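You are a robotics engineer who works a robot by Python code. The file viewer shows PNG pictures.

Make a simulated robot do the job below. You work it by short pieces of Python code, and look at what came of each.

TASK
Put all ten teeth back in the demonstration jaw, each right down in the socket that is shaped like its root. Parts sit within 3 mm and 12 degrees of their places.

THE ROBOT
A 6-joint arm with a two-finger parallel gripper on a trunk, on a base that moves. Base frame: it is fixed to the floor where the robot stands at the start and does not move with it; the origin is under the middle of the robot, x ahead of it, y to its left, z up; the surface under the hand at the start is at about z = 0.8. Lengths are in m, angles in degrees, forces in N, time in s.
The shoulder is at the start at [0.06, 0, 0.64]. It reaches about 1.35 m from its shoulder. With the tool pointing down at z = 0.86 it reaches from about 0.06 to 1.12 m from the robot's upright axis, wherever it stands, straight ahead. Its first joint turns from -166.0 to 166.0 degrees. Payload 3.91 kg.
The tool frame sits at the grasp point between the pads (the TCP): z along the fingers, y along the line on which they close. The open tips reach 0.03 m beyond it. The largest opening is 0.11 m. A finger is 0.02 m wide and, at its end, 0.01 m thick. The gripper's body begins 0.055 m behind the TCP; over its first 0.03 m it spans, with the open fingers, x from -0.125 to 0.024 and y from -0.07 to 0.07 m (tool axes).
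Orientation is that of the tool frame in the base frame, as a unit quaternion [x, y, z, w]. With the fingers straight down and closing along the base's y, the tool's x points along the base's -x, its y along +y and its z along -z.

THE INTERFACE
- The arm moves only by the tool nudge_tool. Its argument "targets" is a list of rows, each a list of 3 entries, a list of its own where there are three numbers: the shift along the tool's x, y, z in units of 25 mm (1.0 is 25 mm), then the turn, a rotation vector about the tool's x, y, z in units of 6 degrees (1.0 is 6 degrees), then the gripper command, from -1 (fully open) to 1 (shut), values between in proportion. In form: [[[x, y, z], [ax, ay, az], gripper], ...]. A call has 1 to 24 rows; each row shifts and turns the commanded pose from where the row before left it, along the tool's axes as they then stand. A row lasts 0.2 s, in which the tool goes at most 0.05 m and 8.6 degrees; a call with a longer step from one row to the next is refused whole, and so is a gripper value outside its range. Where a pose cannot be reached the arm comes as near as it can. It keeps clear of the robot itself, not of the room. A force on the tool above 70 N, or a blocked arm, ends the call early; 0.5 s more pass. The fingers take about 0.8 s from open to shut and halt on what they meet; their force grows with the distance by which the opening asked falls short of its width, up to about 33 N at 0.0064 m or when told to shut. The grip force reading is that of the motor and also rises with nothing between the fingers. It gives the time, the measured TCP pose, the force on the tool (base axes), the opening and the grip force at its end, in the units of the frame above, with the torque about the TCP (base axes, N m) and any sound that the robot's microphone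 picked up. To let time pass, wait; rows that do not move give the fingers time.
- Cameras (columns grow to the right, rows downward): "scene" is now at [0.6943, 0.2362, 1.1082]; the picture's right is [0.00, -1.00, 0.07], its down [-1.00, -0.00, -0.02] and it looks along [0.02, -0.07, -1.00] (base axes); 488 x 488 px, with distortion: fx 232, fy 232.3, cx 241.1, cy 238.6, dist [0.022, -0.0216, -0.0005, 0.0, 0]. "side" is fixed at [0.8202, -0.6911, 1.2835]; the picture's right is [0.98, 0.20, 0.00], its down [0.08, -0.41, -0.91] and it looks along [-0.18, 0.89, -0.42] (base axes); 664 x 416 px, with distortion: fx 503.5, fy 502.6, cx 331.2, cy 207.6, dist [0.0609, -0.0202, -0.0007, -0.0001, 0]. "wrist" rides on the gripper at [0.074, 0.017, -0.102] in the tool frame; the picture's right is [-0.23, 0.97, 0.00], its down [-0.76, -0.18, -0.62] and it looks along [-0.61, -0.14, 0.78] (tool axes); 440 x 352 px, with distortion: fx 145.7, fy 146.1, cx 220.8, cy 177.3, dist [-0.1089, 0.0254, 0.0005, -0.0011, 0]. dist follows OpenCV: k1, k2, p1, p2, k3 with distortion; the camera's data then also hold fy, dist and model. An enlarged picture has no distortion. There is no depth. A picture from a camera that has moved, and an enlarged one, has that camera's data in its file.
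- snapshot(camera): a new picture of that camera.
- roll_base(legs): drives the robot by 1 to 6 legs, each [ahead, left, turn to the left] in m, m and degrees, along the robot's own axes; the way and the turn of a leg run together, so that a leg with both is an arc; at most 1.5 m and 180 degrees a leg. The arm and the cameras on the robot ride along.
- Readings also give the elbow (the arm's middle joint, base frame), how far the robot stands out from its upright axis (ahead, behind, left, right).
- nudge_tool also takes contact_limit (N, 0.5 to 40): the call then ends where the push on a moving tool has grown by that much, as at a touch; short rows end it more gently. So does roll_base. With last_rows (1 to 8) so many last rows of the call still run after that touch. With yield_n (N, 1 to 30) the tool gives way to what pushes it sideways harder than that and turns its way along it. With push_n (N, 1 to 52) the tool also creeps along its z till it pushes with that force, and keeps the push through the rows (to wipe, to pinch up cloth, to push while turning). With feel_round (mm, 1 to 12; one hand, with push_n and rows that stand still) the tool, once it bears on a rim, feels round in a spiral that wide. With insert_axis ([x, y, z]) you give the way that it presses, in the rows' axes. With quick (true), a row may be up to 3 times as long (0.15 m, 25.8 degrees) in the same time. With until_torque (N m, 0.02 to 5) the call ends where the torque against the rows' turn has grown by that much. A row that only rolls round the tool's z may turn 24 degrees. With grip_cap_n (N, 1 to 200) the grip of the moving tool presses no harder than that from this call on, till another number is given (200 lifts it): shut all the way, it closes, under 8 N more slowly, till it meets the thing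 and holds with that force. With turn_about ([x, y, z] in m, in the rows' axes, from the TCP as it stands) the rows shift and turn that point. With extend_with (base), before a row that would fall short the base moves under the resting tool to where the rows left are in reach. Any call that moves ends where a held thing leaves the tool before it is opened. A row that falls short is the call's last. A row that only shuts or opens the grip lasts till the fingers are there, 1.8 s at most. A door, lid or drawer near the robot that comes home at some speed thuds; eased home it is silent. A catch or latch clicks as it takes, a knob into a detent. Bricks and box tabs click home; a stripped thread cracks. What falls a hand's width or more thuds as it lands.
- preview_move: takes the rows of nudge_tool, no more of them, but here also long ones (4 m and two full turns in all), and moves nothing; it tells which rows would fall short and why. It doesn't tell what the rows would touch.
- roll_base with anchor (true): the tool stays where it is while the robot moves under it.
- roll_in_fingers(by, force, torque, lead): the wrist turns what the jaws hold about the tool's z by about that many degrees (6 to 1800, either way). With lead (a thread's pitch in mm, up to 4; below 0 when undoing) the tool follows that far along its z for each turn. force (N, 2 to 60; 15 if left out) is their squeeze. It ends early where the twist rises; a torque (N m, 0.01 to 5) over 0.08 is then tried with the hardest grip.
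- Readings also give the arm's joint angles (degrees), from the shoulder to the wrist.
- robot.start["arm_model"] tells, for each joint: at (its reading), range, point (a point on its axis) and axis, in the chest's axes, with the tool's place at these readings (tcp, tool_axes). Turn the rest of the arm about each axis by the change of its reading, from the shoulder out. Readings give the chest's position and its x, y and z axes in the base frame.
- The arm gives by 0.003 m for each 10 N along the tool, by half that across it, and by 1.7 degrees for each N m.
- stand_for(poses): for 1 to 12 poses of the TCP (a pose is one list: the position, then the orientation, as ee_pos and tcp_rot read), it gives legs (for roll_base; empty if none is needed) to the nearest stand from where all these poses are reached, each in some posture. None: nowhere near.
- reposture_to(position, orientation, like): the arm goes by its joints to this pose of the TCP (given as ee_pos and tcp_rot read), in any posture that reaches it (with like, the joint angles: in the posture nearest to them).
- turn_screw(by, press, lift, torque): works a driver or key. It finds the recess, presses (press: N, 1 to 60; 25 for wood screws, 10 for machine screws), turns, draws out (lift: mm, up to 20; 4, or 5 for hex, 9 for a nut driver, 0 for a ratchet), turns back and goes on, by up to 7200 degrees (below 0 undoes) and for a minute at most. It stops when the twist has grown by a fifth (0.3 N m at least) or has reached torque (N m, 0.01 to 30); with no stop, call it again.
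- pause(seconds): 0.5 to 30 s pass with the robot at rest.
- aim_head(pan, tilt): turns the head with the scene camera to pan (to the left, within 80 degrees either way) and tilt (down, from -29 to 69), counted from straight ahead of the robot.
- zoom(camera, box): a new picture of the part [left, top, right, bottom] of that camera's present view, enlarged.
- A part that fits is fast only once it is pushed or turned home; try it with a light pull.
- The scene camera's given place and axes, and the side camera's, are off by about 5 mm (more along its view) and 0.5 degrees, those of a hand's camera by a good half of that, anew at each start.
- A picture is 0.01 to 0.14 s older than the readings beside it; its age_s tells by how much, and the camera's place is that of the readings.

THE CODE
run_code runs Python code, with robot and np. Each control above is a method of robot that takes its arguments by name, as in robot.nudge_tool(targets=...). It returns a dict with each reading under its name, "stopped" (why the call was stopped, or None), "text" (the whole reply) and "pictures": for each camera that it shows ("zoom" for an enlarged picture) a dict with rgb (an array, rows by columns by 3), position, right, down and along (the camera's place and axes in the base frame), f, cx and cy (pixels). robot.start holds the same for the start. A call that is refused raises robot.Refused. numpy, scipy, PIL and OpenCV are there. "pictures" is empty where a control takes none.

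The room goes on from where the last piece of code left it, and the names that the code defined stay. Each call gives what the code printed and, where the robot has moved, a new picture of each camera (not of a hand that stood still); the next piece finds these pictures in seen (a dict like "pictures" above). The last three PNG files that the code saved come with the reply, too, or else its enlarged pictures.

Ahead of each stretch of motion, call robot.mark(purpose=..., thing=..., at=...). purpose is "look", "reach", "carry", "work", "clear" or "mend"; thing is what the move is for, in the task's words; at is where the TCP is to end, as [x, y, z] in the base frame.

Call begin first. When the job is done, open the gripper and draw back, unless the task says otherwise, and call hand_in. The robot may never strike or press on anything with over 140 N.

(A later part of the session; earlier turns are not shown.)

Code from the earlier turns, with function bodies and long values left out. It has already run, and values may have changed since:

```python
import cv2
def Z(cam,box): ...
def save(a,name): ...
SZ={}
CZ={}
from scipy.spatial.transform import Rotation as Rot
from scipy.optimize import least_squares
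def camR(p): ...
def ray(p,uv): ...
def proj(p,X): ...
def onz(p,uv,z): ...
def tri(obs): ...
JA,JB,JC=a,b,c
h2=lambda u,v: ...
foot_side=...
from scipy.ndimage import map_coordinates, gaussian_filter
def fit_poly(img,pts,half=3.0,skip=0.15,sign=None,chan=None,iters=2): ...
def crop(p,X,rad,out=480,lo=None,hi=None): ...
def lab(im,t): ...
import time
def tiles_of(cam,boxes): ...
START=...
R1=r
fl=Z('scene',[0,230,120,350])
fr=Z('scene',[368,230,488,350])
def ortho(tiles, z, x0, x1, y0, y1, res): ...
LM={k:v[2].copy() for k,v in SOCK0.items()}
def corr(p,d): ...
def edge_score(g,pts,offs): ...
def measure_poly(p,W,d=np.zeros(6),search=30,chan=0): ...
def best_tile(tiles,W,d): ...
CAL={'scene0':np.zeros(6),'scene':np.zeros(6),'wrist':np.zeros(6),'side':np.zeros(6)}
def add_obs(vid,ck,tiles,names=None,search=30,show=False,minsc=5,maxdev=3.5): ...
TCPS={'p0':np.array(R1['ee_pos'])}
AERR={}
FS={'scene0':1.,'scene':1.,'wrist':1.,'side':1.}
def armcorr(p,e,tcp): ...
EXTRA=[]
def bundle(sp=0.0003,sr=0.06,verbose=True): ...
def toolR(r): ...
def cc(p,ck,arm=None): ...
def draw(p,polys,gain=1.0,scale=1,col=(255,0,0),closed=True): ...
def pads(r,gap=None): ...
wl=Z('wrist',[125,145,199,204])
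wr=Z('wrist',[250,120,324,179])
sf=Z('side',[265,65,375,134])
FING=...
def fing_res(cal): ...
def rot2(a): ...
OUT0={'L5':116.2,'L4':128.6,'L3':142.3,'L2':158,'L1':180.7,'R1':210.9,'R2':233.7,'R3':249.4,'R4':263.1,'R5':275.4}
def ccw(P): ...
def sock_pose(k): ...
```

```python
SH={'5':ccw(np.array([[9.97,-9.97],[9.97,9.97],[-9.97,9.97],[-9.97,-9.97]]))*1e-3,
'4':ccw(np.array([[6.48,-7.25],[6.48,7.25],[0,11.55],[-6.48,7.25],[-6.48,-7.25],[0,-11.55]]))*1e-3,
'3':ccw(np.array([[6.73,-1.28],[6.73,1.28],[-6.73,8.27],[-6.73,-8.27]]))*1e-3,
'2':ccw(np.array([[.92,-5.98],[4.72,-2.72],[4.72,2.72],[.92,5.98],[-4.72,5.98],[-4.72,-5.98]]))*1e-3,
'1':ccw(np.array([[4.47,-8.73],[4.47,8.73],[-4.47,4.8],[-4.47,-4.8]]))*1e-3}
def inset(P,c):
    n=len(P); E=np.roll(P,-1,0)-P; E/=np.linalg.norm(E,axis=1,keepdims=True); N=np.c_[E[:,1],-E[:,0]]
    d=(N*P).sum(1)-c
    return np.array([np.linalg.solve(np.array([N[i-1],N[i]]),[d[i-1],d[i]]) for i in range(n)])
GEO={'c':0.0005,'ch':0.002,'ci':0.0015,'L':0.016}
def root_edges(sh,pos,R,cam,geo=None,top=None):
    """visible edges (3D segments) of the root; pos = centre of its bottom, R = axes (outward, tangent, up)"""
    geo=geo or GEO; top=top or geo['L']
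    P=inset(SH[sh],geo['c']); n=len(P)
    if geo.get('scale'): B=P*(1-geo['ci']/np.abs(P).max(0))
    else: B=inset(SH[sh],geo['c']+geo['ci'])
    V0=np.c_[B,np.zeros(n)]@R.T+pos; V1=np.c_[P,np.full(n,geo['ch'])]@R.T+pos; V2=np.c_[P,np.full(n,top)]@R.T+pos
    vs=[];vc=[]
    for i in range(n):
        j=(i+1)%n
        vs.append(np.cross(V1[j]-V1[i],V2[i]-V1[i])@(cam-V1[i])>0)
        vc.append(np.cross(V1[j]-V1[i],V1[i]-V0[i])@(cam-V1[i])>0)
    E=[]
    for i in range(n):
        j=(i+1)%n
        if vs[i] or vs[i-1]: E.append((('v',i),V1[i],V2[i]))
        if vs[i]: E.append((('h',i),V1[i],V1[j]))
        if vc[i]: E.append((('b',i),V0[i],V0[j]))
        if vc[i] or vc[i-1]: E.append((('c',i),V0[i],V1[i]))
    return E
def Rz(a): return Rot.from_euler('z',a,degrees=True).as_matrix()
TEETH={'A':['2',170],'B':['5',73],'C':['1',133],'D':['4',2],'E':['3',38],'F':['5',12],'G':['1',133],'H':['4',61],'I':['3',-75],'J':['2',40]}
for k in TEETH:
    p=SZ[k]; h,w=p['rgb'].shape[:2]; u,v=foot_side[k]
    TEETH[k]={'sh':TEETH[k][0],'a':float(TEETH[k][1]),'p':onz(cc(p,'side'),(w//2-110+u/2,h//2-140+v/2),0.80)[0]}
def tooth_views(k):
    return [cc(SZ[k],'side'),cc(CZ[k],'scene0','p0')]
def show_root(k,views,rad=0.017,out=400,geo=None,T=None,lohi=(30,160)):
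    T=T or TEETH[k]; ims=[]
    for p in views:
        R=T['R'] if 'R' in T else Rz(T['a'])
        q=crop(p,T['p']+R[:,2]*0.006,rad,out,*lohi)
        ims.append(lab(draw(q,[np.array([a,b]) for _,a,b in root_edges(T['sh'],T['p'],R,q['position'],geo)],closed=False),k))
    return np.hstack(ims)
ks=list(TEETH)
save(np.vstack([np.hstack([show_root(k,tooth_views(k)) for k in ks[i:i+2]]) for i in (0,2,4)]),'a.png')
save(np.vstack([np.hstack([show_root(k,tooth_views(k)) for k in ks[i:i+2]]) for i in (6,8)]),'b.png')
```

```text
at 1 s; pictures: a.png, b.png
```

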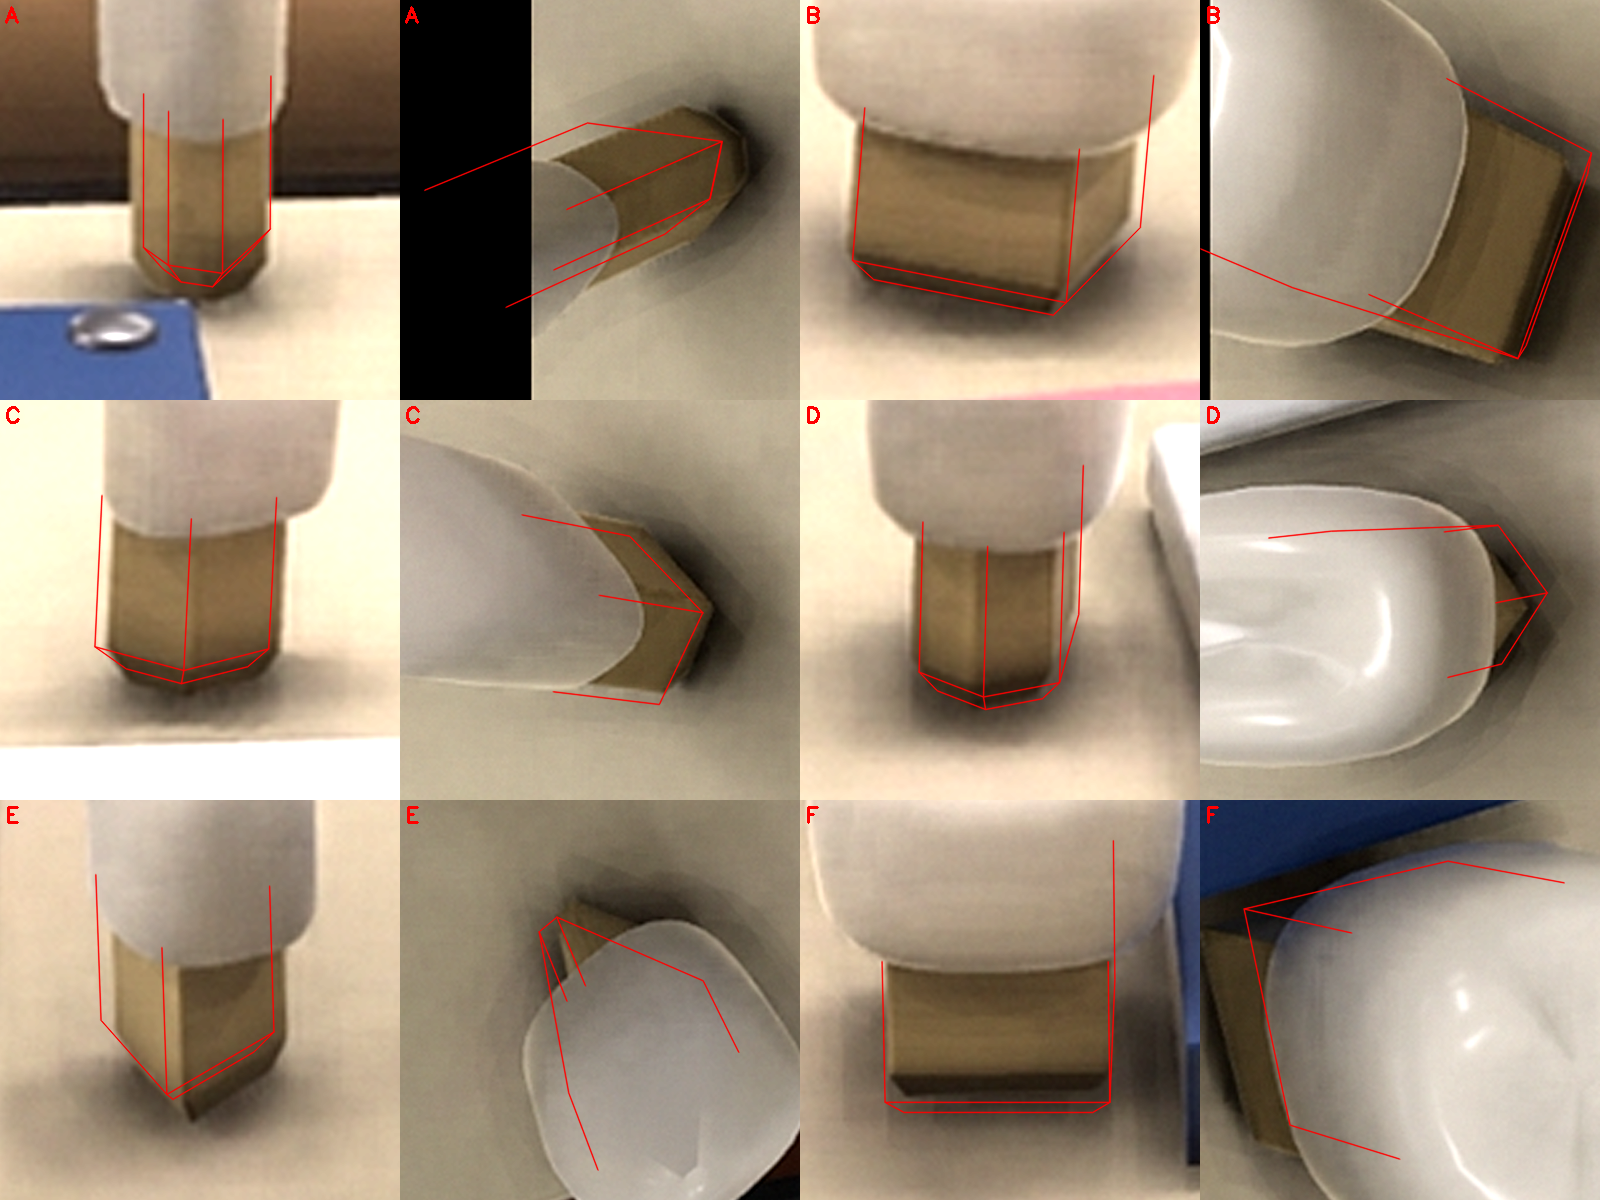

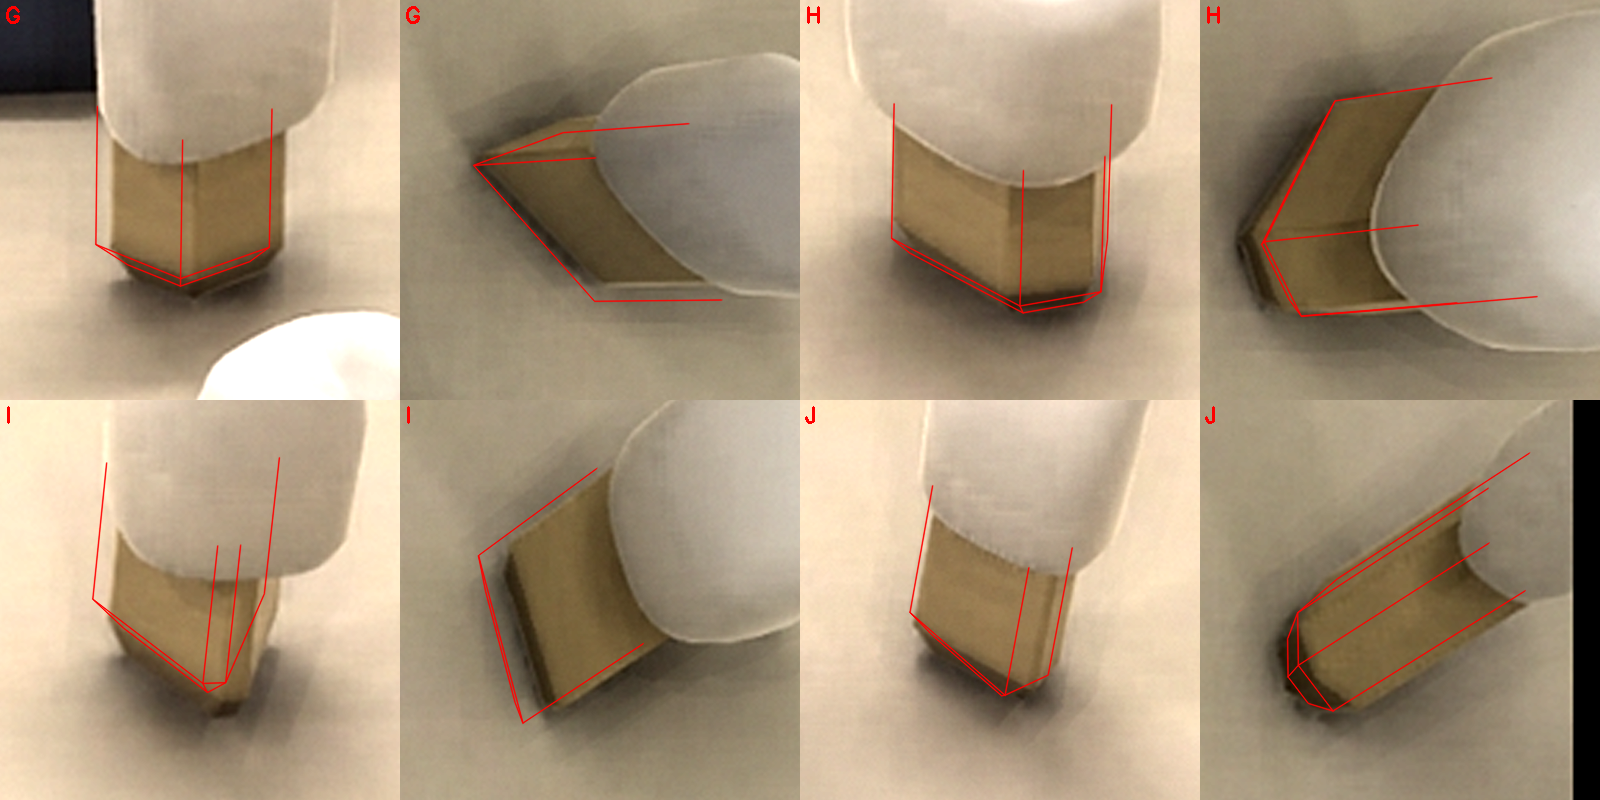

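```python
GEO={'c':0.0006,'ch':0.0028,'ci':0.0013,'L':0.016,'scale':True}
def prep(p,X,rad=0.024,ppm=10):
    """crop at about ppm pixels per mm, with gradients and a crown mask"""
    q=crop(p,X,rad,int(2*rad*1e3*ppm)); im=q['rgb'].astype(float)
    nat=p['f']/((np.array(X)-p['position'])@p['along'])/1e3; sig=max(1.0,0.7*ppm/nat)
    L=np.log(gaussian_filter(im,(sig,sig,0))+15)
    q['gx']=np.gradient(L,axis=1); q['gy']=np.gradient(L,axis=0); q['sig']=sig; q['nat']=nat; q['ppm']=ppm
    s=gaussian_filter(im,(1.5,1.5,0)); sat=(s[...,0]-s[...,2])/(s[...,0]+1)
    q['root']=(sat>0.30)&(s[...,1]>0.7*s[...,0])
    q['white']=cv2.dilate(((sat<0.15)&(sat>-0.05)&(s[...,0]>75)).astype(np.uint8),np.ones((int(ppm*.7),)*2))>0
    q['white']|=cv2.dilate((im.sum(2)==0).astype(np.uint8),np.ones((11,11)))>0
    return q
def samples(sh,pos,R,q,geo,top,step=0.0007,only=None):
    out=[]
    for key,a,b in root_edges(sh,pos,R,q['position'],geo,top):
        if only and key[0] not in only: continue
        n=max(1,int(np.linalg.norm(b-a)/step)); s=(np.arange(n)+.5)/n
        if n>4: s=s[1:-1]
        out.append((key,s,a,b))
    return out
def sample_px(q,S):
    P=[];N=[]
    A=proj(q,np.array([s[2] for s in S])); B=proj(q,np.array([s[3] for s in S]))
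    for (key,s,a,b),pa,pb in zip(S,A,B):
        t=pb-pa; t=t/(np.linalg.norm(t)+1e-9); P.append(pa+s[:,None]*(pb-pa)); N.append(np.tile([t[1],-t[0]],(len(s),1)))
    return np.vstack(P),np.vstack(N)
def gmag(q,P,N):
    h,w=q['white'].shape; x=np.clip(np.round(P[...,0]).astype(int),0,w-1); y=np.clip(np.round(P[...,1]).astype(int),0,h-1)
    g=q['gx'][y,x]*N[...,0:1]+q['gy'][y,x]*N[...,1:2]
    return np.linalg.norm(g,axis=-1)*q['sig'],q['white'][y,x]
def coarse(sh,pos,a,Q,geo,top=0.011,dxy=0.004,da=12,astep=3,st=0.00025):
    o=np.arange(-dxy,dxy+1e-9,st); D=np.stack(np.meshgrid(o,o),-1).reshape(-1,2); res=[]
    for aa in np.arange(a-da,a+da+.1,astep):
        sc=np.zeros(len(D))
        for q in Q:
            P,N=sample_px(q,samples(sh,pos,Rz(aa),q,geo,top,0.001))
            off=proj(q,pos+np.c_[D,np.zeros(len(D))])-proj(q,pos)
            g,wh=gmag(q,P[None]+off[:,None],N[None])
            sc+=(np.sqrt(np.minimum(g,0.12))*(~wh)).sum(1)/len(P)
        i=sc.argmax(); res.append((sc[i],aa,pos+np.r_[D[i],0]))
    return res
def match(sh,pos,R,q,geo,top,hmm,only=None):
    S=samples(sh,pos,R,q,geo,top,only=only); P,N=sample_px(q,S); h=hmm*q['ppm']; o=np.arange(-h,h+.01,.5)
    PP=P[:,None]+o[None,:,None]*N[:,None]; cs=[PP[...,1],PP[...,0]]
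    g=np.sqrt(sum((map_coordinates(q['gx'][...,c],cs,order=1,mode='nearest')*N[:,0:1]+map_coordinates(q['gy'][...,c],cs,order=1,mode='nearest')*N[:,1:2])**2 for c in range(3)))*q['sig']
    _,wh=gmag(q,P,N)
    i=(g*np.exp(-(o/h)**2*.7)).argmax(1); ok=(i>0)&(i<len(o)-1)&(~wh); i=np.clip(i,1,len(o)-2); r=np.arange(len(P))
    # climb to the true local maximum
    for _ in range(4):
        i=np.clip(i+(g[r,i+1]>g[r,i])-((g[r,i-1]>g[r,i])&~(g[r,i+1]>g[r,i])),1,len(o)-2)
    ok&=(g[r,i]>=g[r,i-1])&(g[r,i]>=g[r,i+1])
    den=g[r,i-1]-2*g[r,i]+g[r,i+1]; e=o[i]+.25*np.clip((g[r,i-1]-g[r,i+1])/np.where(den<0,den,-1e9),-2,2)
    w=np.clip((g[r,i]-0.012)/0.05,0,1)*ok
    return dict(S=S,T=P+e[:,None]*N,N=N,w=w,q=q,top=top)
def allverts(sh,pos,R,geo,top):
    P=inset(SH[sh],geo['c']); n=len(P)
    B=P*(1-geo['ci']/np.abs(P).max(0)) if geo.get('scale')==True else (P*(1-geo['ci']/0.007) if geo.get('scale')==2 else inset(SH[sh],geo['c']+geo['ci']))
    return [np.c_[X,np.full(n,z)]@R.T+pos for X,z in((B,0),(P,geo['ch']),(P,top))]
def match_res(sh,pos,R,M,geo,q=None):
    V0,V1,V2=allverts(sh,pos,R,geo,M['top']); n=len(V0); S=[]
    for (t,i),s,_,_ in M['S']:
        j=(i+1)%n; a,b={'v':(V1[i],V2[i]),'h':(V1[i],V1[j]),'b':(V0[i],V0[j]),'c':(V0[i],V1[i])}[t]; S.append((0,s,a,b))
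    P,N=sample_px(q or M['q'],S); Q=M['q']
    return ((P-M['T'])*N).sum(1)/Q['ppm']*M['w']/max(0.08,0.4/Q['nat'])
QV={k:[prep(p,TEETH[k]['p']+[0,0,.005]) for p in tooth_views(k)] for k in TEETH}
for k,T in TEETH.items():
    wide=k in'AJ'
    res=coarse(T['sh'],T['p'],T['a'],QV[k],GEO,da=180 if wide else 12,astep=6 if wide else 3)
    res.sort(key=lambda x:-x[0]); print(k,[(round(s,3),a) for s,a,_ in res[:5]])
    T['a'],T['p']=res[0][1],res[0][2]
def joint_fit(keys,hs=(0.9,0.6,0.4,0.4)):
    global ZT
    for h in hs:
        Ms={k:[match(TEETH[k]['sh'],TEETH[k]['p'],Rz(TEETH[k]['a']),q,GEO,0.011,h) for q in QV[k]] for k in keys}
        x0=np.r_[GEO['c']*1e3,GEO['ch']*1e3,GEO['ci']*1e3,np.concatenate([np.r_[TEETH[k]['p']*1e3,TEETH[k]['a']] for k in keys])]
        def f(x):
            g=dict(GEO,c=x[0]/1e3,ch=x[1]/1e3,ci=x[2]/1e3); X=x[3:].reshape(-1,4)
            return np.concatenate([match_res(TEETH[k]['sh'],y[:3]/1e3,Rz(y[3]),M,g) for k,y in zip(keys,X) for M in Ms[k]]+[(X[:,2]-X[:,2].mean())/0.3])
        s=least_squares(f,x0,loss='soft_l1',max_nfev=8); x=s.x
        GEO.update(c=x[0]/1e3,ch=x[1]/1e3,ci=x[2]/1e3)
        for k,y in zip(keys,x[3:].reshape(-1,4)): TEETH[k]['p']=y[:3]/1e3; TEETH[k]['a']=y[3]
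    print(GEO,s.cost)
t=time.time(); joint_fit(list(TEETH)); print(time.time()-t)
for k,T in TEETH.items(): print(k,T)
save(np.vstack([np.hstack([show_root(k,tooth_views(k)) for k in ks[i:i+2]]) for i in (0,2,4)]),'a.png')
save(np.vstack([np.hstack([show_root(k,tooth_views(k)) for k in ks[i:i+2]]) for i in (6,8)]),'b.png')
```

```text
A [(np.float64(0.487), np.float64(98.0)), (np.float64(0.477), np.float64(92.0)), (np.float64(0.476), np.float64(110.0)), (np.float64(0.474), np.float64(104.0)), (np.float64(0.467), np.float64(68.0))]
B [(np.float64(0.479), np.float64(73.0)), (np.float64(0.452), np.float64(70.0)), (np.float64(0.443), np.float64(67.0)), (np.float64(0.439), np.float64(76.0)), (np.float64(0.428), np.float64(82.0))]
C [(np.float64(0.548), np.float64(133.0)), (np.float64(0.538), np.float64(136.0)), (np.float64(0.537), np.float64(130.0)), (np.float64(0.528), np.float64(127.0)), (np.float64(0.497), np.float64(124.0))]
D [(np.float64(0.468), np.float64(11.0)), (np.float64(0.448), np.float64(8.0)), (np.float64(0.401), np.float64(-1.0)), (np.float64(0.381), np.float64(2.0)), (np.float64(0.38), np.float64(5.0))]
E [(np.float64(0.386), np.float64(50.0)), (np.float64(0.374), np.float64(41.0)), (np.float64(0.368), np.float64(38.0)), (np.float64(0.34), np.float64(47.0)), (np.float64(0.336), np.float64(44.0))]
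F [(np.float64(0.418), np.float64(15.0)), (np.float64(0.364), np.float64(12.0)), (np.float64(0.359), np.float64(18.0)), (np.float64(0.351), np.float64(21.0)), (np.float64(0.35), np.float64(24.0))]
G [(np.float64(0.492), np.float64(136.0)), (np.float64(0.49), np.float64(133.0)), (np.float64(0.466), np.float64(130.0)), (np.float64(0.463), np.float64(127.0)), (np.float64(0.459), np.float64(139.0))]
H [(np.float64(0.458), np.float64(55.0)), (np.float64(0.434), np.float64(52.0)), (np.float64(0.433), np.float64(58.0)), (np.float64(0.414), np.float64(61.0)), (np.float64(0.407), np.float64(64.0))]
I [(np.float64(0.49), np.float64(-72.0)), (np.float64(0.473), np.float64(-69.0)), (np.float64(0.453), np.float64(-75.0)), (np.float64(0.451), np.float64(-63.0)), (np.float64(0.448), np.float64(-66.0))]
J [(np.float64(0.449), np.float64(64.0)), (np.float64(0.424), np.float64(58.0)), (np.float64(0.424), np.float64(106.0)), (np.float64(0.423), np.float64(70.0)), (np.float64(0.417), np.float64(100.0))]
{'c': np.float64(0.0005503403420402153), 'ch': np.float64(0.0028885651516675722), 'ci': np.float64(0.0015074523007312232), 'L': 0.016, 'scale': True} 521.936379278737
18.675902843475342
A {'sh': '2', 'a': np.float64(101.41184122999483), 'p': array([0.5728, 0.4942, 0.7997])}
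B {'sh': '5', 'a': np.float64(73.67655218014212), 'p': array([0.8045, 0.4945, 0.7993])}
C {'sh': '1', 'a': np.float64(132.14199484158593), 'p': array([0.7178, 0.4188, 0.7994])}
D {'sh': '4', 'a': np.float64(7.980448379568928), 'p': array([0.6678, 0.34  , 0.7994])}
E {'sh': '3', 'a': np.float64(41.828742225147316), 'p': array([0.561 , 0.1826, 0.7994])}
F {'sh': '5', 'a': np.float64(14.698058242758991), 'p': array([0.6346, 0.0306, 0.7996])}
G {'sh': '1', 'a': np.float64(134.77523228456104), 'p': array([0.6997, 0.0019, 0.7998])}
H {'sh': '4', 'a': np.float64(54.82585304247152), 'p': array([ 0.7226, -0.0631,  0.8001])}
I {'sh': '3', 'a': np.float64(-72.93355536194693), 'p': array([0.8493, 0.0031, 0.7998])}
J {'sh': '2', 'a': np.float64(60.77299226575418), 'p': array([ 0.9343, -0.1439,  0.7994])}
at 1 s; pictures: a.png, b.png
```

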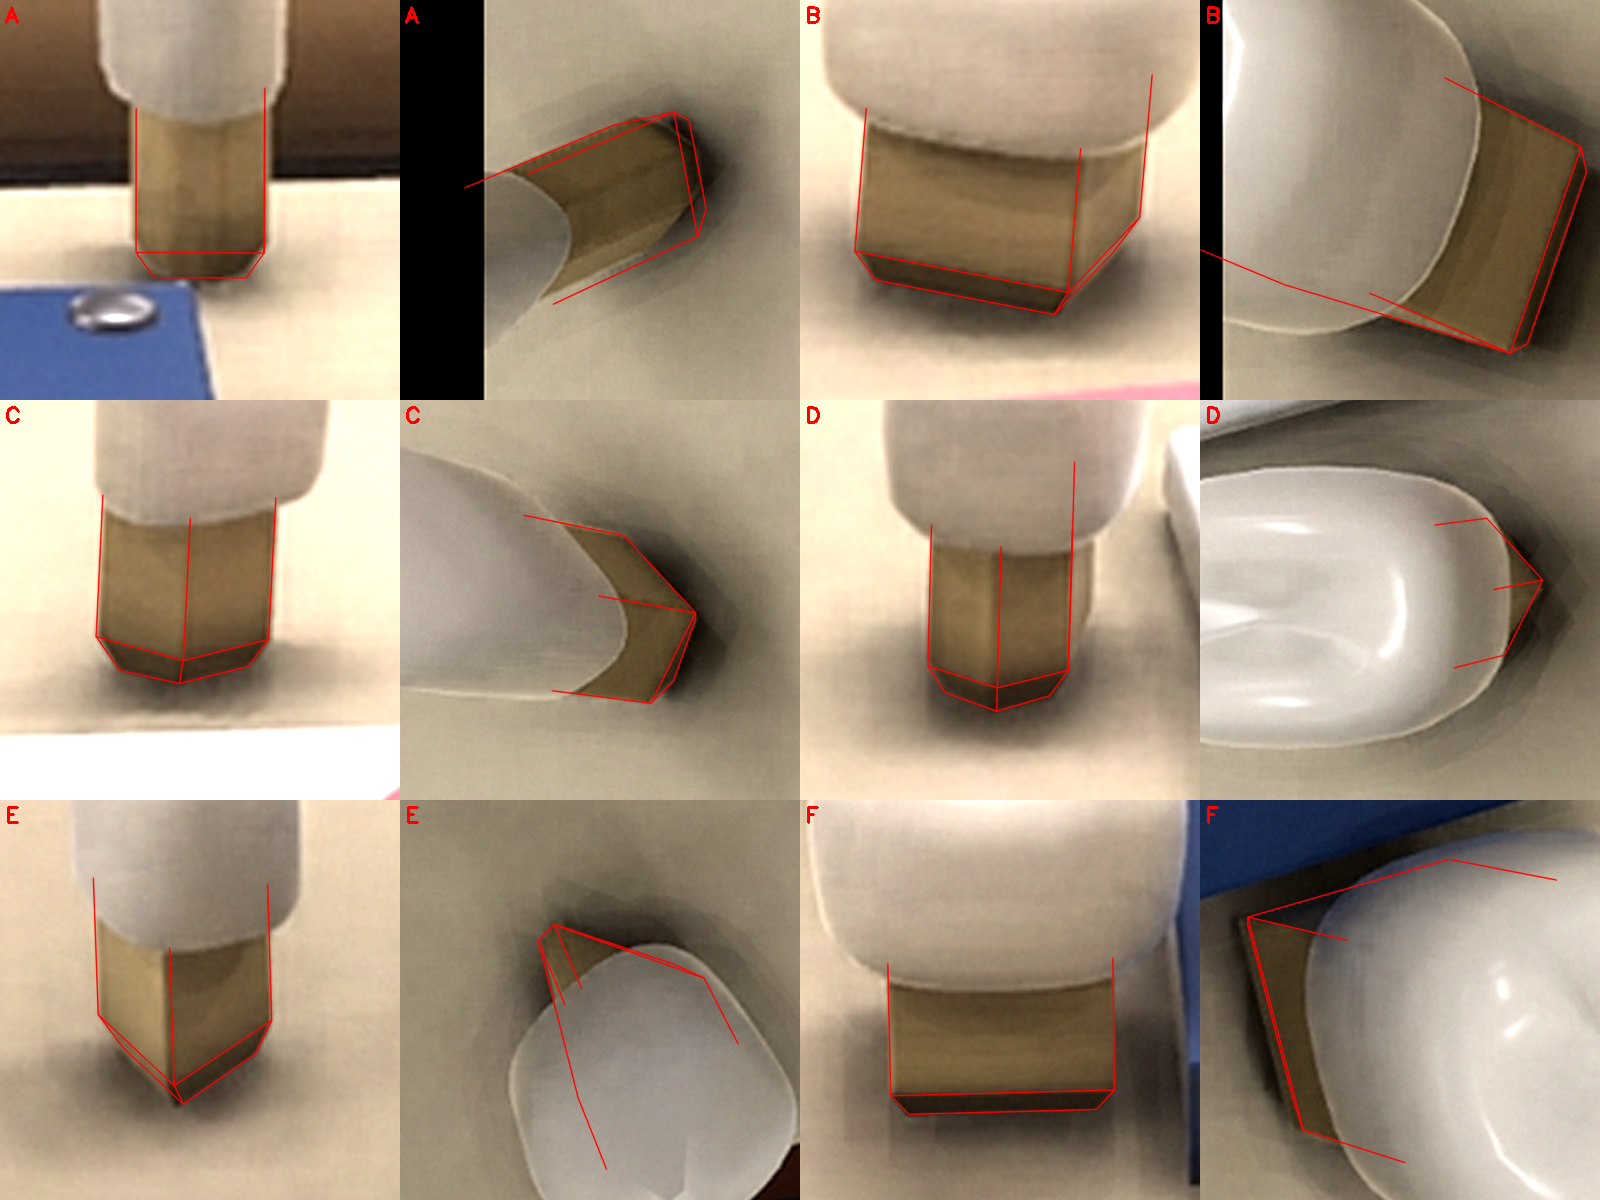

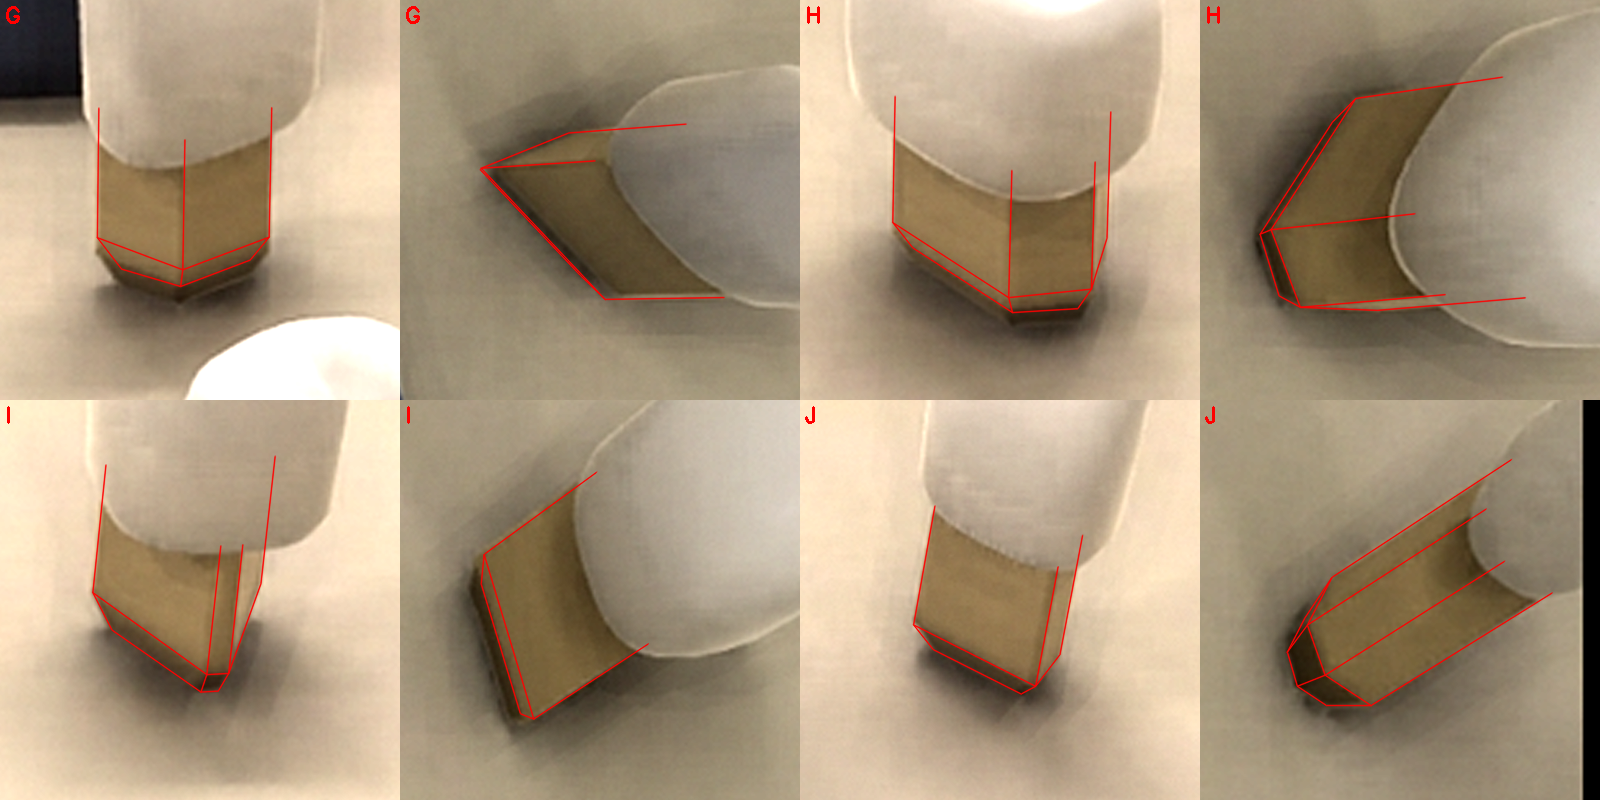

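```python
T=TEETH['A']; res=coarse('2',T['p'],228,QV['A'],GEO,da=24,astep=3); res.sort(key=lambda x:-x[0]); print([(round(s,3),a) for s,a,_ in res[:5]])
T['a'],T['p']=res[0][1],res[0][2]
TEETH['D']['a']=1.0
# socket depth
def depth_of(p,top_uv,floor_uv):
    q=cc(p,'scene0','p0'); X=onz(q,top_uv,LM['L1'][0,2])[0]
    zz=np.arange(0.80,0.833,0.0001); e=[np.linalg.norm(proj(q,[X[0],X[1],z])[0]-floor_uv) for z in zz]; i=np.argmin(e); return X[2]-zz[i],e[i]
print(depth_of(JA,(79.3,131.4),(128,163)),depth_of(JC,(350,91),(345,135)),depth_of(JC,(313,236),(312,273)))
def sidepx(k,u,v):
    p=SZ[k]; h,w=p['rgb'].shape[:2]; return (cc(p,'side'),(w//2-110+(u+.5)/2-.5,h//2-140+(v+.5)/2-.5))
def local(k,X): return np.round((X-TEETH[k]['p'])@Rz(TEETH[k]['a'])*1e3,1)
for k,s_,c_ in [('I',(240,138),(820-488,180)),('E',(217,148),(256,288)),('G',(1027-880,184),(1312-976,277)),('G',(1148-880,138),(1250-976,212)),('C',(1060-880,202),(1197-976,289)),('C',(1140-880,184),(1121-976,205))]:
    X,e=tri([sidepx(k,*s_),(cc(CZ[k],'scene0','p0'),c_)]); print(k,local(k,X),np.round(e,4))
for k,s_,c_ in [('F',(652-440,208),(758-488,248))]:
    X,e=tri([sidepx(k,*s_),(cc(CZ[k],'scene0','p0'),c_)]); print(k,local(k,X),np.round(e,4))
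wA=best_tile(START['wrist'],TEETH['A']['p'][None]+[[0,0,0],[0,0,.045]],CAL['wrist'])
sA=Z('scene',[0,125,82,207])
save(np.hstack([show_root('A',tooth_views('A')+[cc(wA,'wrist','p0'),cc(sA,'scene','p0')],rad=0.03,out=480,lohi=(30,190))]),'a.png')
```

```text
[(np.float64(0.482), np.float64(225.0)), (np.float64(0.471), np.float64(228.0)), (np.float64(0.461), np.float64(222.0)), (np.float64(0.458), np.float64(234.0)), (np.float64(0.457), np.float64(231.0))]
(np.float64(0.016738118844218053), np.float64(9.761817999214715)) (np.float64(0.015638118844218174), np.float64(1.3902130118163554)) (np.float64(0.015838118844218152), np.float64(0.6619225969480727))
I [ 1.4  0.1 44.4] [0.0001 0.0001]
E [ 2.   0.5 44.1] [0.0001 0.0001]
G [ 1.3 10.9 42.1] [0.0003 0.0003]
G [ 1.6 -8.5 42.7] [0.0001 0.0001]
C [ 2.8 10.  42.9] [0.0004 0.0004]
C [ 2.6 -9.6 42.9] [0.0001 0.0001]
F [-0.1  0.2 32.7] [0.0004 0.0004]
at 1 s; pictures: a.png
```

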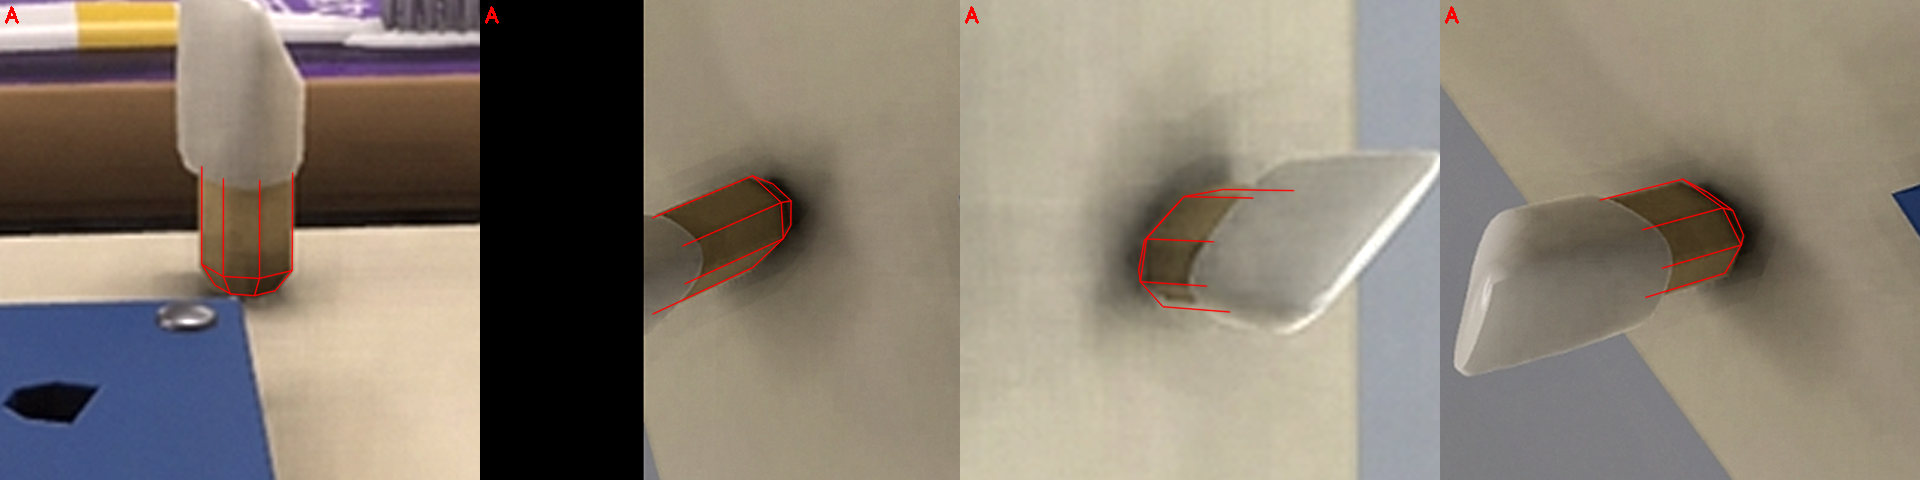

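```python
wo=Z('wrist',[35,175,145,263]); save(draw(cc(wo,'wrist','p0'),[],1.2,3),'a.png')
so=Z('side',[390,220,664,416]); save(draw(so,[],1.1,2),'b.png')
O,xs,ys=ortho([cc(p,'scene0','p0') for p in START['scene']],0.7995,0.85,1.08,-0.2,0.05,0.0004); save(np.clip(O*1.5,0,255),'c.png')
print(so['rgb'].shape)
```

```text
(415, 664, 3)
at 1 s; pictures: a.png, b.png, c.png
```

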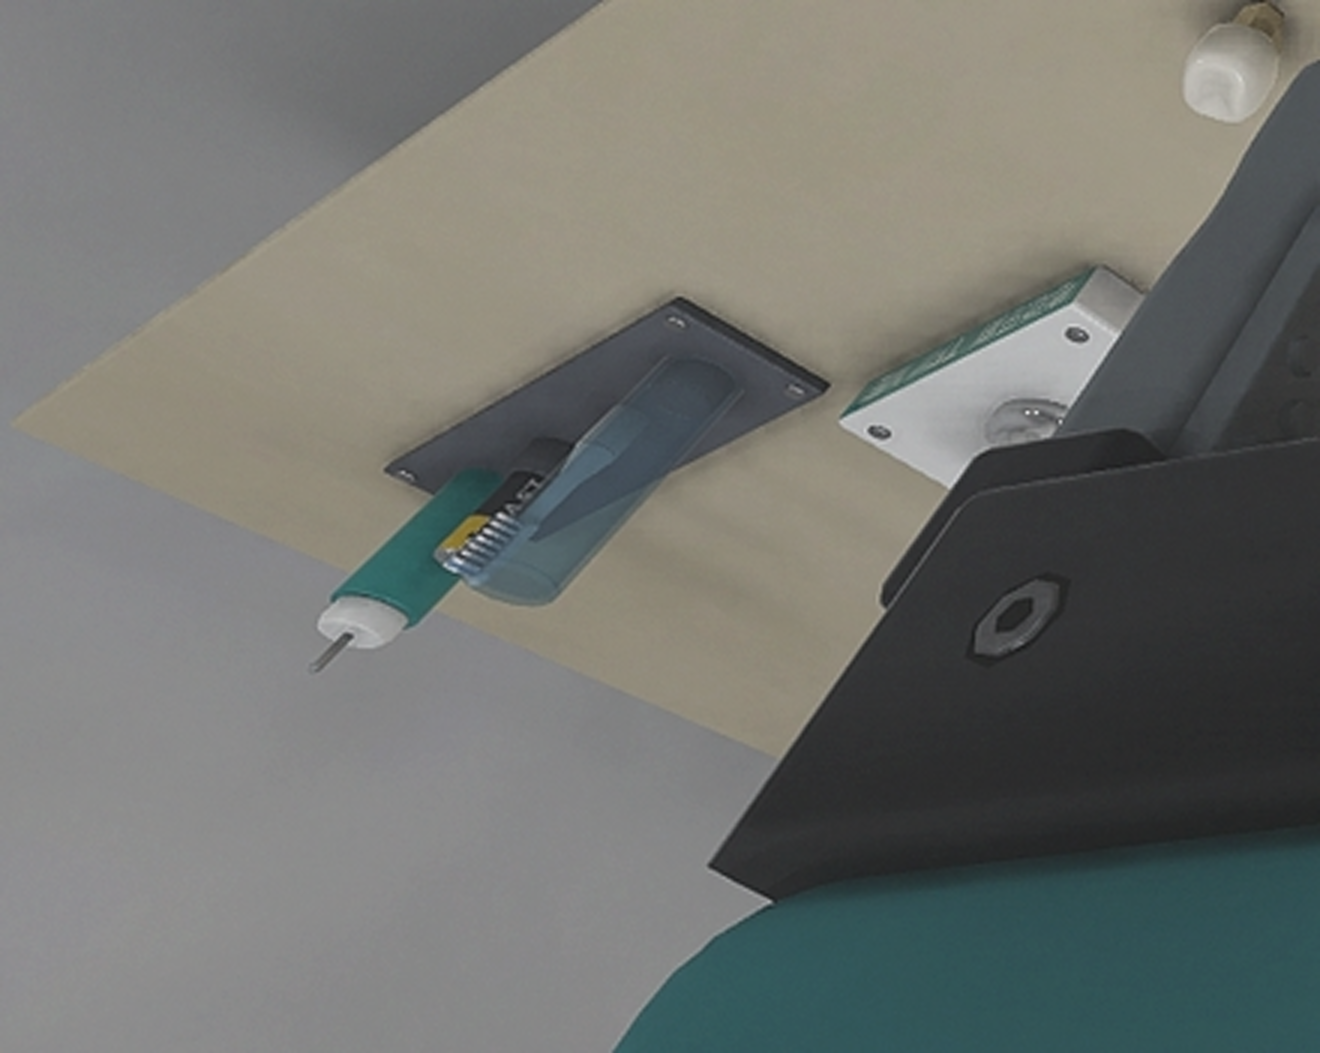

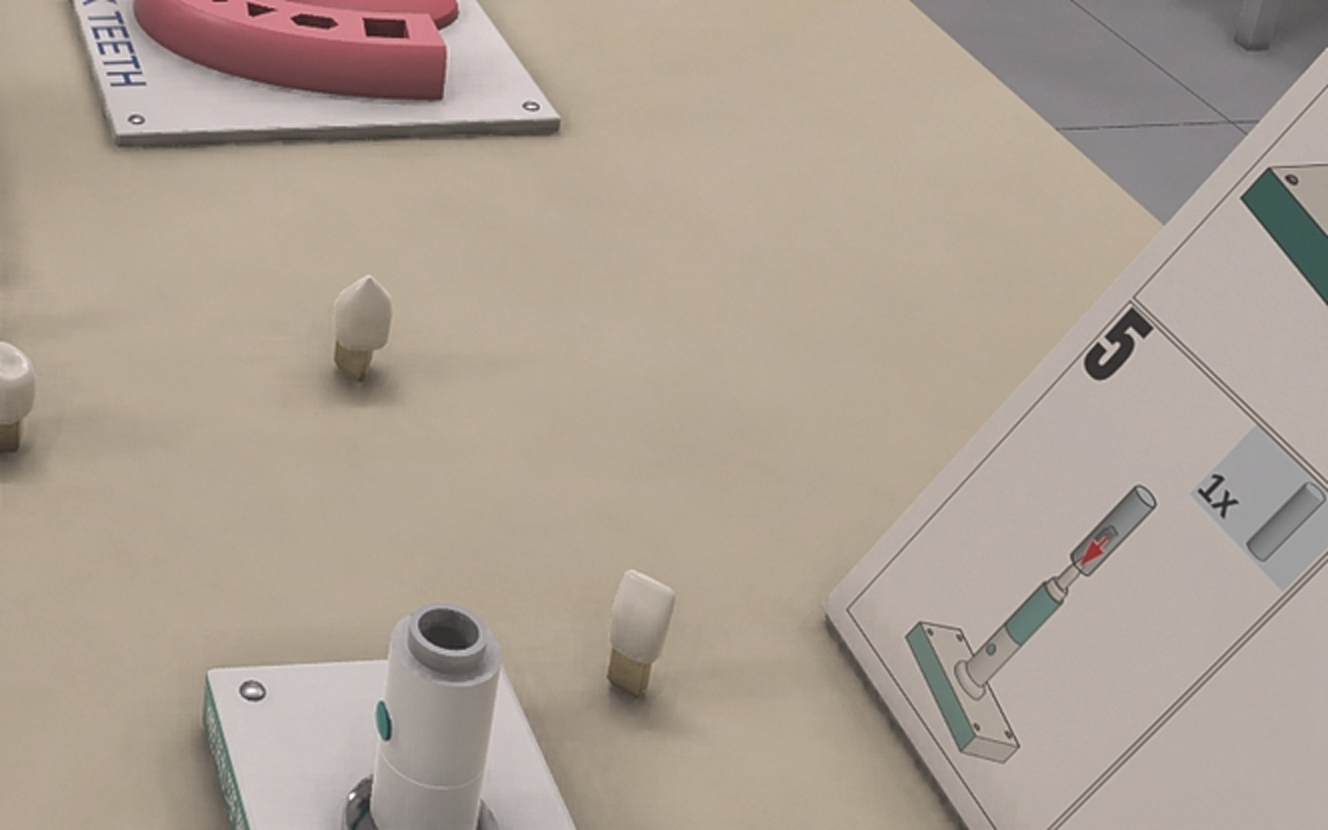

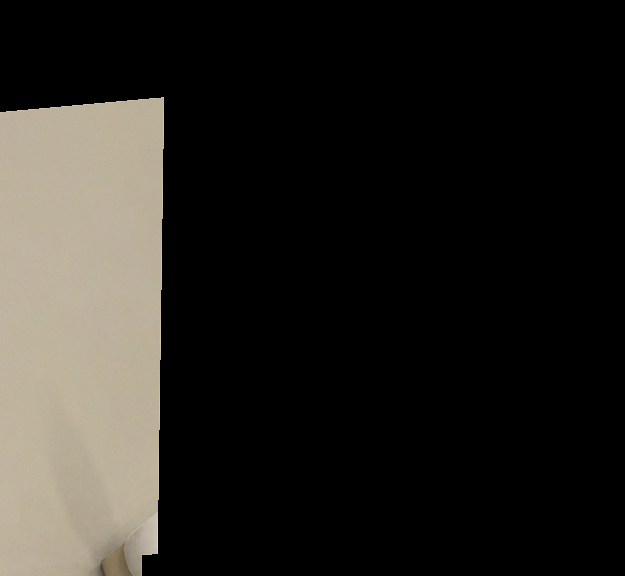

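```python
q=cc(so,'side')
B0=onz(q,h2(826,603),0.804)[0]; B1=onz(q,h2(975,828),0.804)[0]; print(B0,B1)
e=(B1-B0)/np.linalg.norm(B1-B0); d=ray(q,h2(1327,48))[0]; s=((B0-q['position'])@e)/(d@e); B2=q['position']+s*d; print(B2,'lean from horizontal',np.degrees(np.arcsin((B2-B0)[2]/np.linalg.norm(B2-B0))),'edge dir',np.degrees(np.arctan2(e[1],e[0])))
h3=lambda u,v:((u+.5)/3-.5,(v+.5)/3-.5)
print('stand screw',tri([(q,h2(252,690)),(cc(wo,'wrist','p0'),h3(1076,334))]))
X=onz(cc(wo,'wrist','p0'),h3(1030,425),0.825)[0]; print('stand foot',X, onz(q,h2(420,825),0.825))
d=ray(q,h2(447,630))[0]; s=(X[1]-q['position'][1])/d[1]; print('top',q['position']+s*d)
for k in 'FB':
    print(k,TEETH[k])
sF=Z('scene',[392,65,474,147])
wB=best_tile(START['wrist'],TEETH['B']['p'][None]+[[0,0,0],[0,0,.045]],CAL['wrist'])
def crown_ring(k,a,b,z,n=3.2):
    t=np.linspace(0,2*np.pi,60); P=np.c_[a*np.sign(np.cos(t))*abs(np.cos(t))**(2/n),b*np.sign(np.sin(t))*abs(np.sin(t))**(2/n),np.full(60,z)]
    return P@Rz(TEETH[k]['a']).T+TEETH[k]['p']
def show_crown(k,views,rings,out=480,rad=0.03):
    return np.hstack([lab(draw(crop(p,TEETH[k]['p']+[0,0,.022],rad,out,30,200),rings),k) for p in views])
save(np.vstack([show_crown('F',tooth_views('F')+[cc(sF,'scene','p0'),cc(wl,'wrist','p0')],[crown_ring('F',.0165,.015,z) for z in (.019,.027)]),
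show_crown('B',tooth_views('B')+[cc(wB,'wrist','p0')]*2,[crown_ring('B',.015,.0165,z) for z in (.019,.027)])]),'a.png')
```

```text
[ 0.9993 -0.097   0.804 ] [ 1.0245 -0.1858  0.804 ]
[ 1.107  -0.0664  1.0012] lean from horizontal 60.398698354803024 edge dir -74.12388114962825
stand screw (array([ 0.8202, -0.1932,  0.8215]), [0.0003293829156351032, 0.0003293829156352494])
stand foot [ 0.8582 -0.2399  0.825 ] [[ 0.8682 -0.2379  0.825 ]]
top [ 0.8681 -0.2399  0.8947]
F {'sh': '5', 'a': np.float64(14.698058242758991), 'p': array([0.6346, 0.0306, 0.7996])}
B {'sh': '5', 'a': np.float64(73.67655218014212), 'p': array([0.8045, 0.4945, 0.7993])}
at 1 s; pictures: a.png
```

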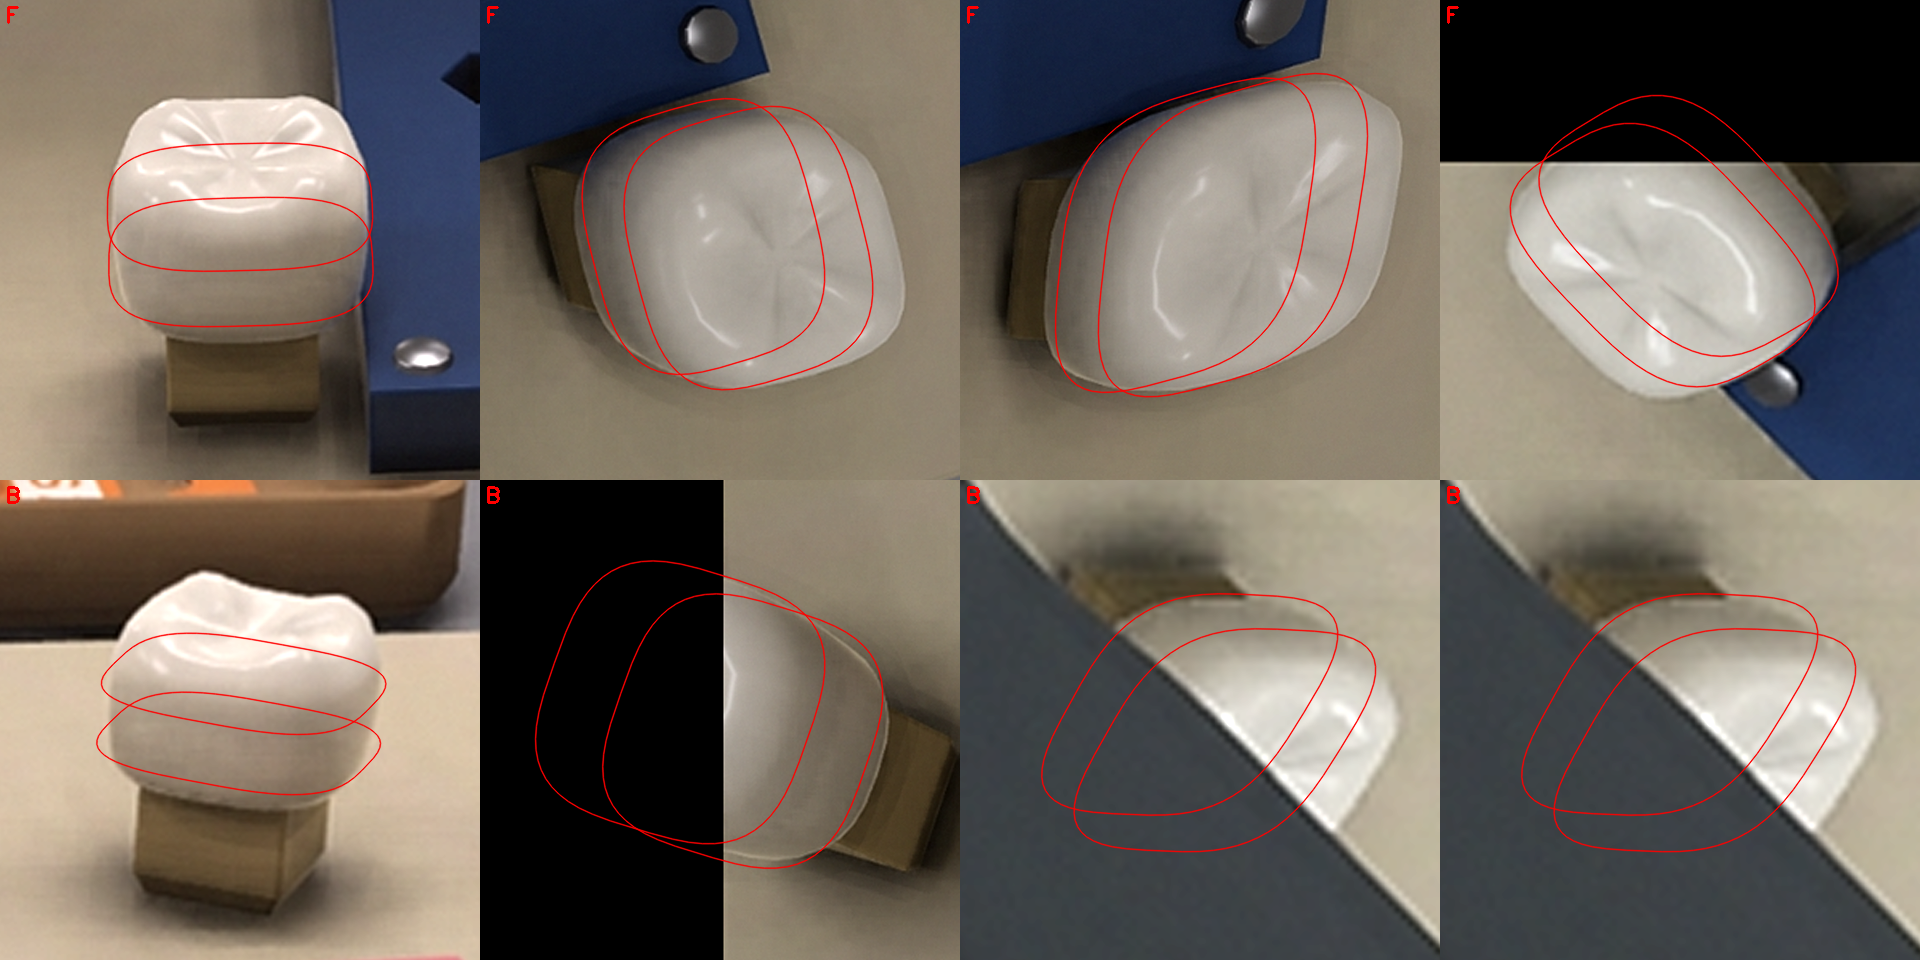

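```python
R0=np.diag([-1.,1,-1])
LAST=R1
WR_T=toolR(R1).T@camR(seen['wrist']) if False else None
def Rpsi(psi): return Rz(psi)@R0
def psi_of(R): return np.degrees(np.arctan2(-R[1,0],-R[0,0]))
def gcmd(gap): return float(np.clip(1-2*gap/0.11,-1,1))
def ss(t): t=np.clip(t,0,1); return t*t*(3-2*t)
def rows_from(poses,grips,p=None,R=None):
    p=np.array(LAST['ee_pos']) if p is None else p; R=toolR(LAST) if R is None else R; rows=[]
    for (p2,R2),g in zip(poses,grips):
        rows.append([(R.T@(p2-p)/0.025).tolist(),(np.degrees(Rot.from_matrix(R.T@R2).as_rotvec())/6).tolist(),float(g)]); p,R=p2,R2
    return rows
def plan(p1,psi1,zc=None,g0=None,g1=None,up=0.0,down=0.0,Rend=None,vmax=0.044,wmax=8.2):
    """smooth path: rise to zc, cross, sink; up/down = share of the time in which it moves only vertically"""
    p0=np.array(LAST['ee_pos']); Rs=toolR(LAST); psi0=psi_of(Rs); p1=np.array(p1,float)
    Rend=Rpsi(psi1) if Rend is None else Rend
    tilt0=Rot.from_matrix(Rpsi(psi0).T@Rs).as_rotvec(); tilt1=Rot.from_matrix(Rpsi(psi1).T@Rend).as_rotvec()
    for n in range(3,49):
        t=np.arange(1,n+1)/n; u=np.clip((t-up)/(1-up-down),0,1)
        a=0.3; s=np.where(u<a,u*u/(2*a),np.where(u>1-a,1-a-(1-u)**2/(2*a),u-a/2))/(1-a)
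        z=p0[2]+(p1[2]-p0[2])*ss(t) if zc is None else p0[2]+(zc-p0[2])*ss(t/min(.5,2.2*up+.05))+(p1[2]-zc)*ss((t-(1-min(.5,2.2*down+.15)))/min(.5,2.2*down+.15))
        poses=[(np.r_[p0[:2]+(p1-p0)[:2]*si,zi],Rpsi(psi0+(psi1-psi0)*si)@Rot.from_rotvec(tilt0+(tilt1-tilt0)*si).as_matrix()) for si,zi in zip(s,z)]
        rows=rows_from(poses,g0+(g1-g0)*ss((t-up)/max(1e-6,(1-up-down)*0.6)))
        if max(np.linalg.norm(r[0])*.025 for r in rows)<=vmax and max(np.linalg.norm(r[1])*6 for r in rows)<=wmax: return rows,poses
def do(rows,quiet=False,**kw):
    global LAST
    r=robot.nudge_tool(targets=rows,**kw); LAST=r
    if not quiet:
        print('t',r['t'],'pos',r['ee_pos'],'psi',round(psi_of(toolR(r)),2),'tilt',np.round(np.degrees(toolR(r)[:2,2]),2),'F',r['force'],'gap',r['finger_gap'],'grip',r['grasp_force'],'stopped',r['stopped'])
        extra={k:v for k,v in r.items() if k not in R1 or k=='cut short'}
        if extra: print('   ',extra)
    return r
T=TEETH['G']; tgt=np.r_[T['p'][:2],0.895]
rows,poses=plan(tgt,T['a']-90,None,-1,gcmd(0.034),down=0.05)
print(len(rows)); print(robot.preview_move(targets=rows)['text'])
```

```text
11
every row is in reach
at 1 s; pictures: scene, wrist, side
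```

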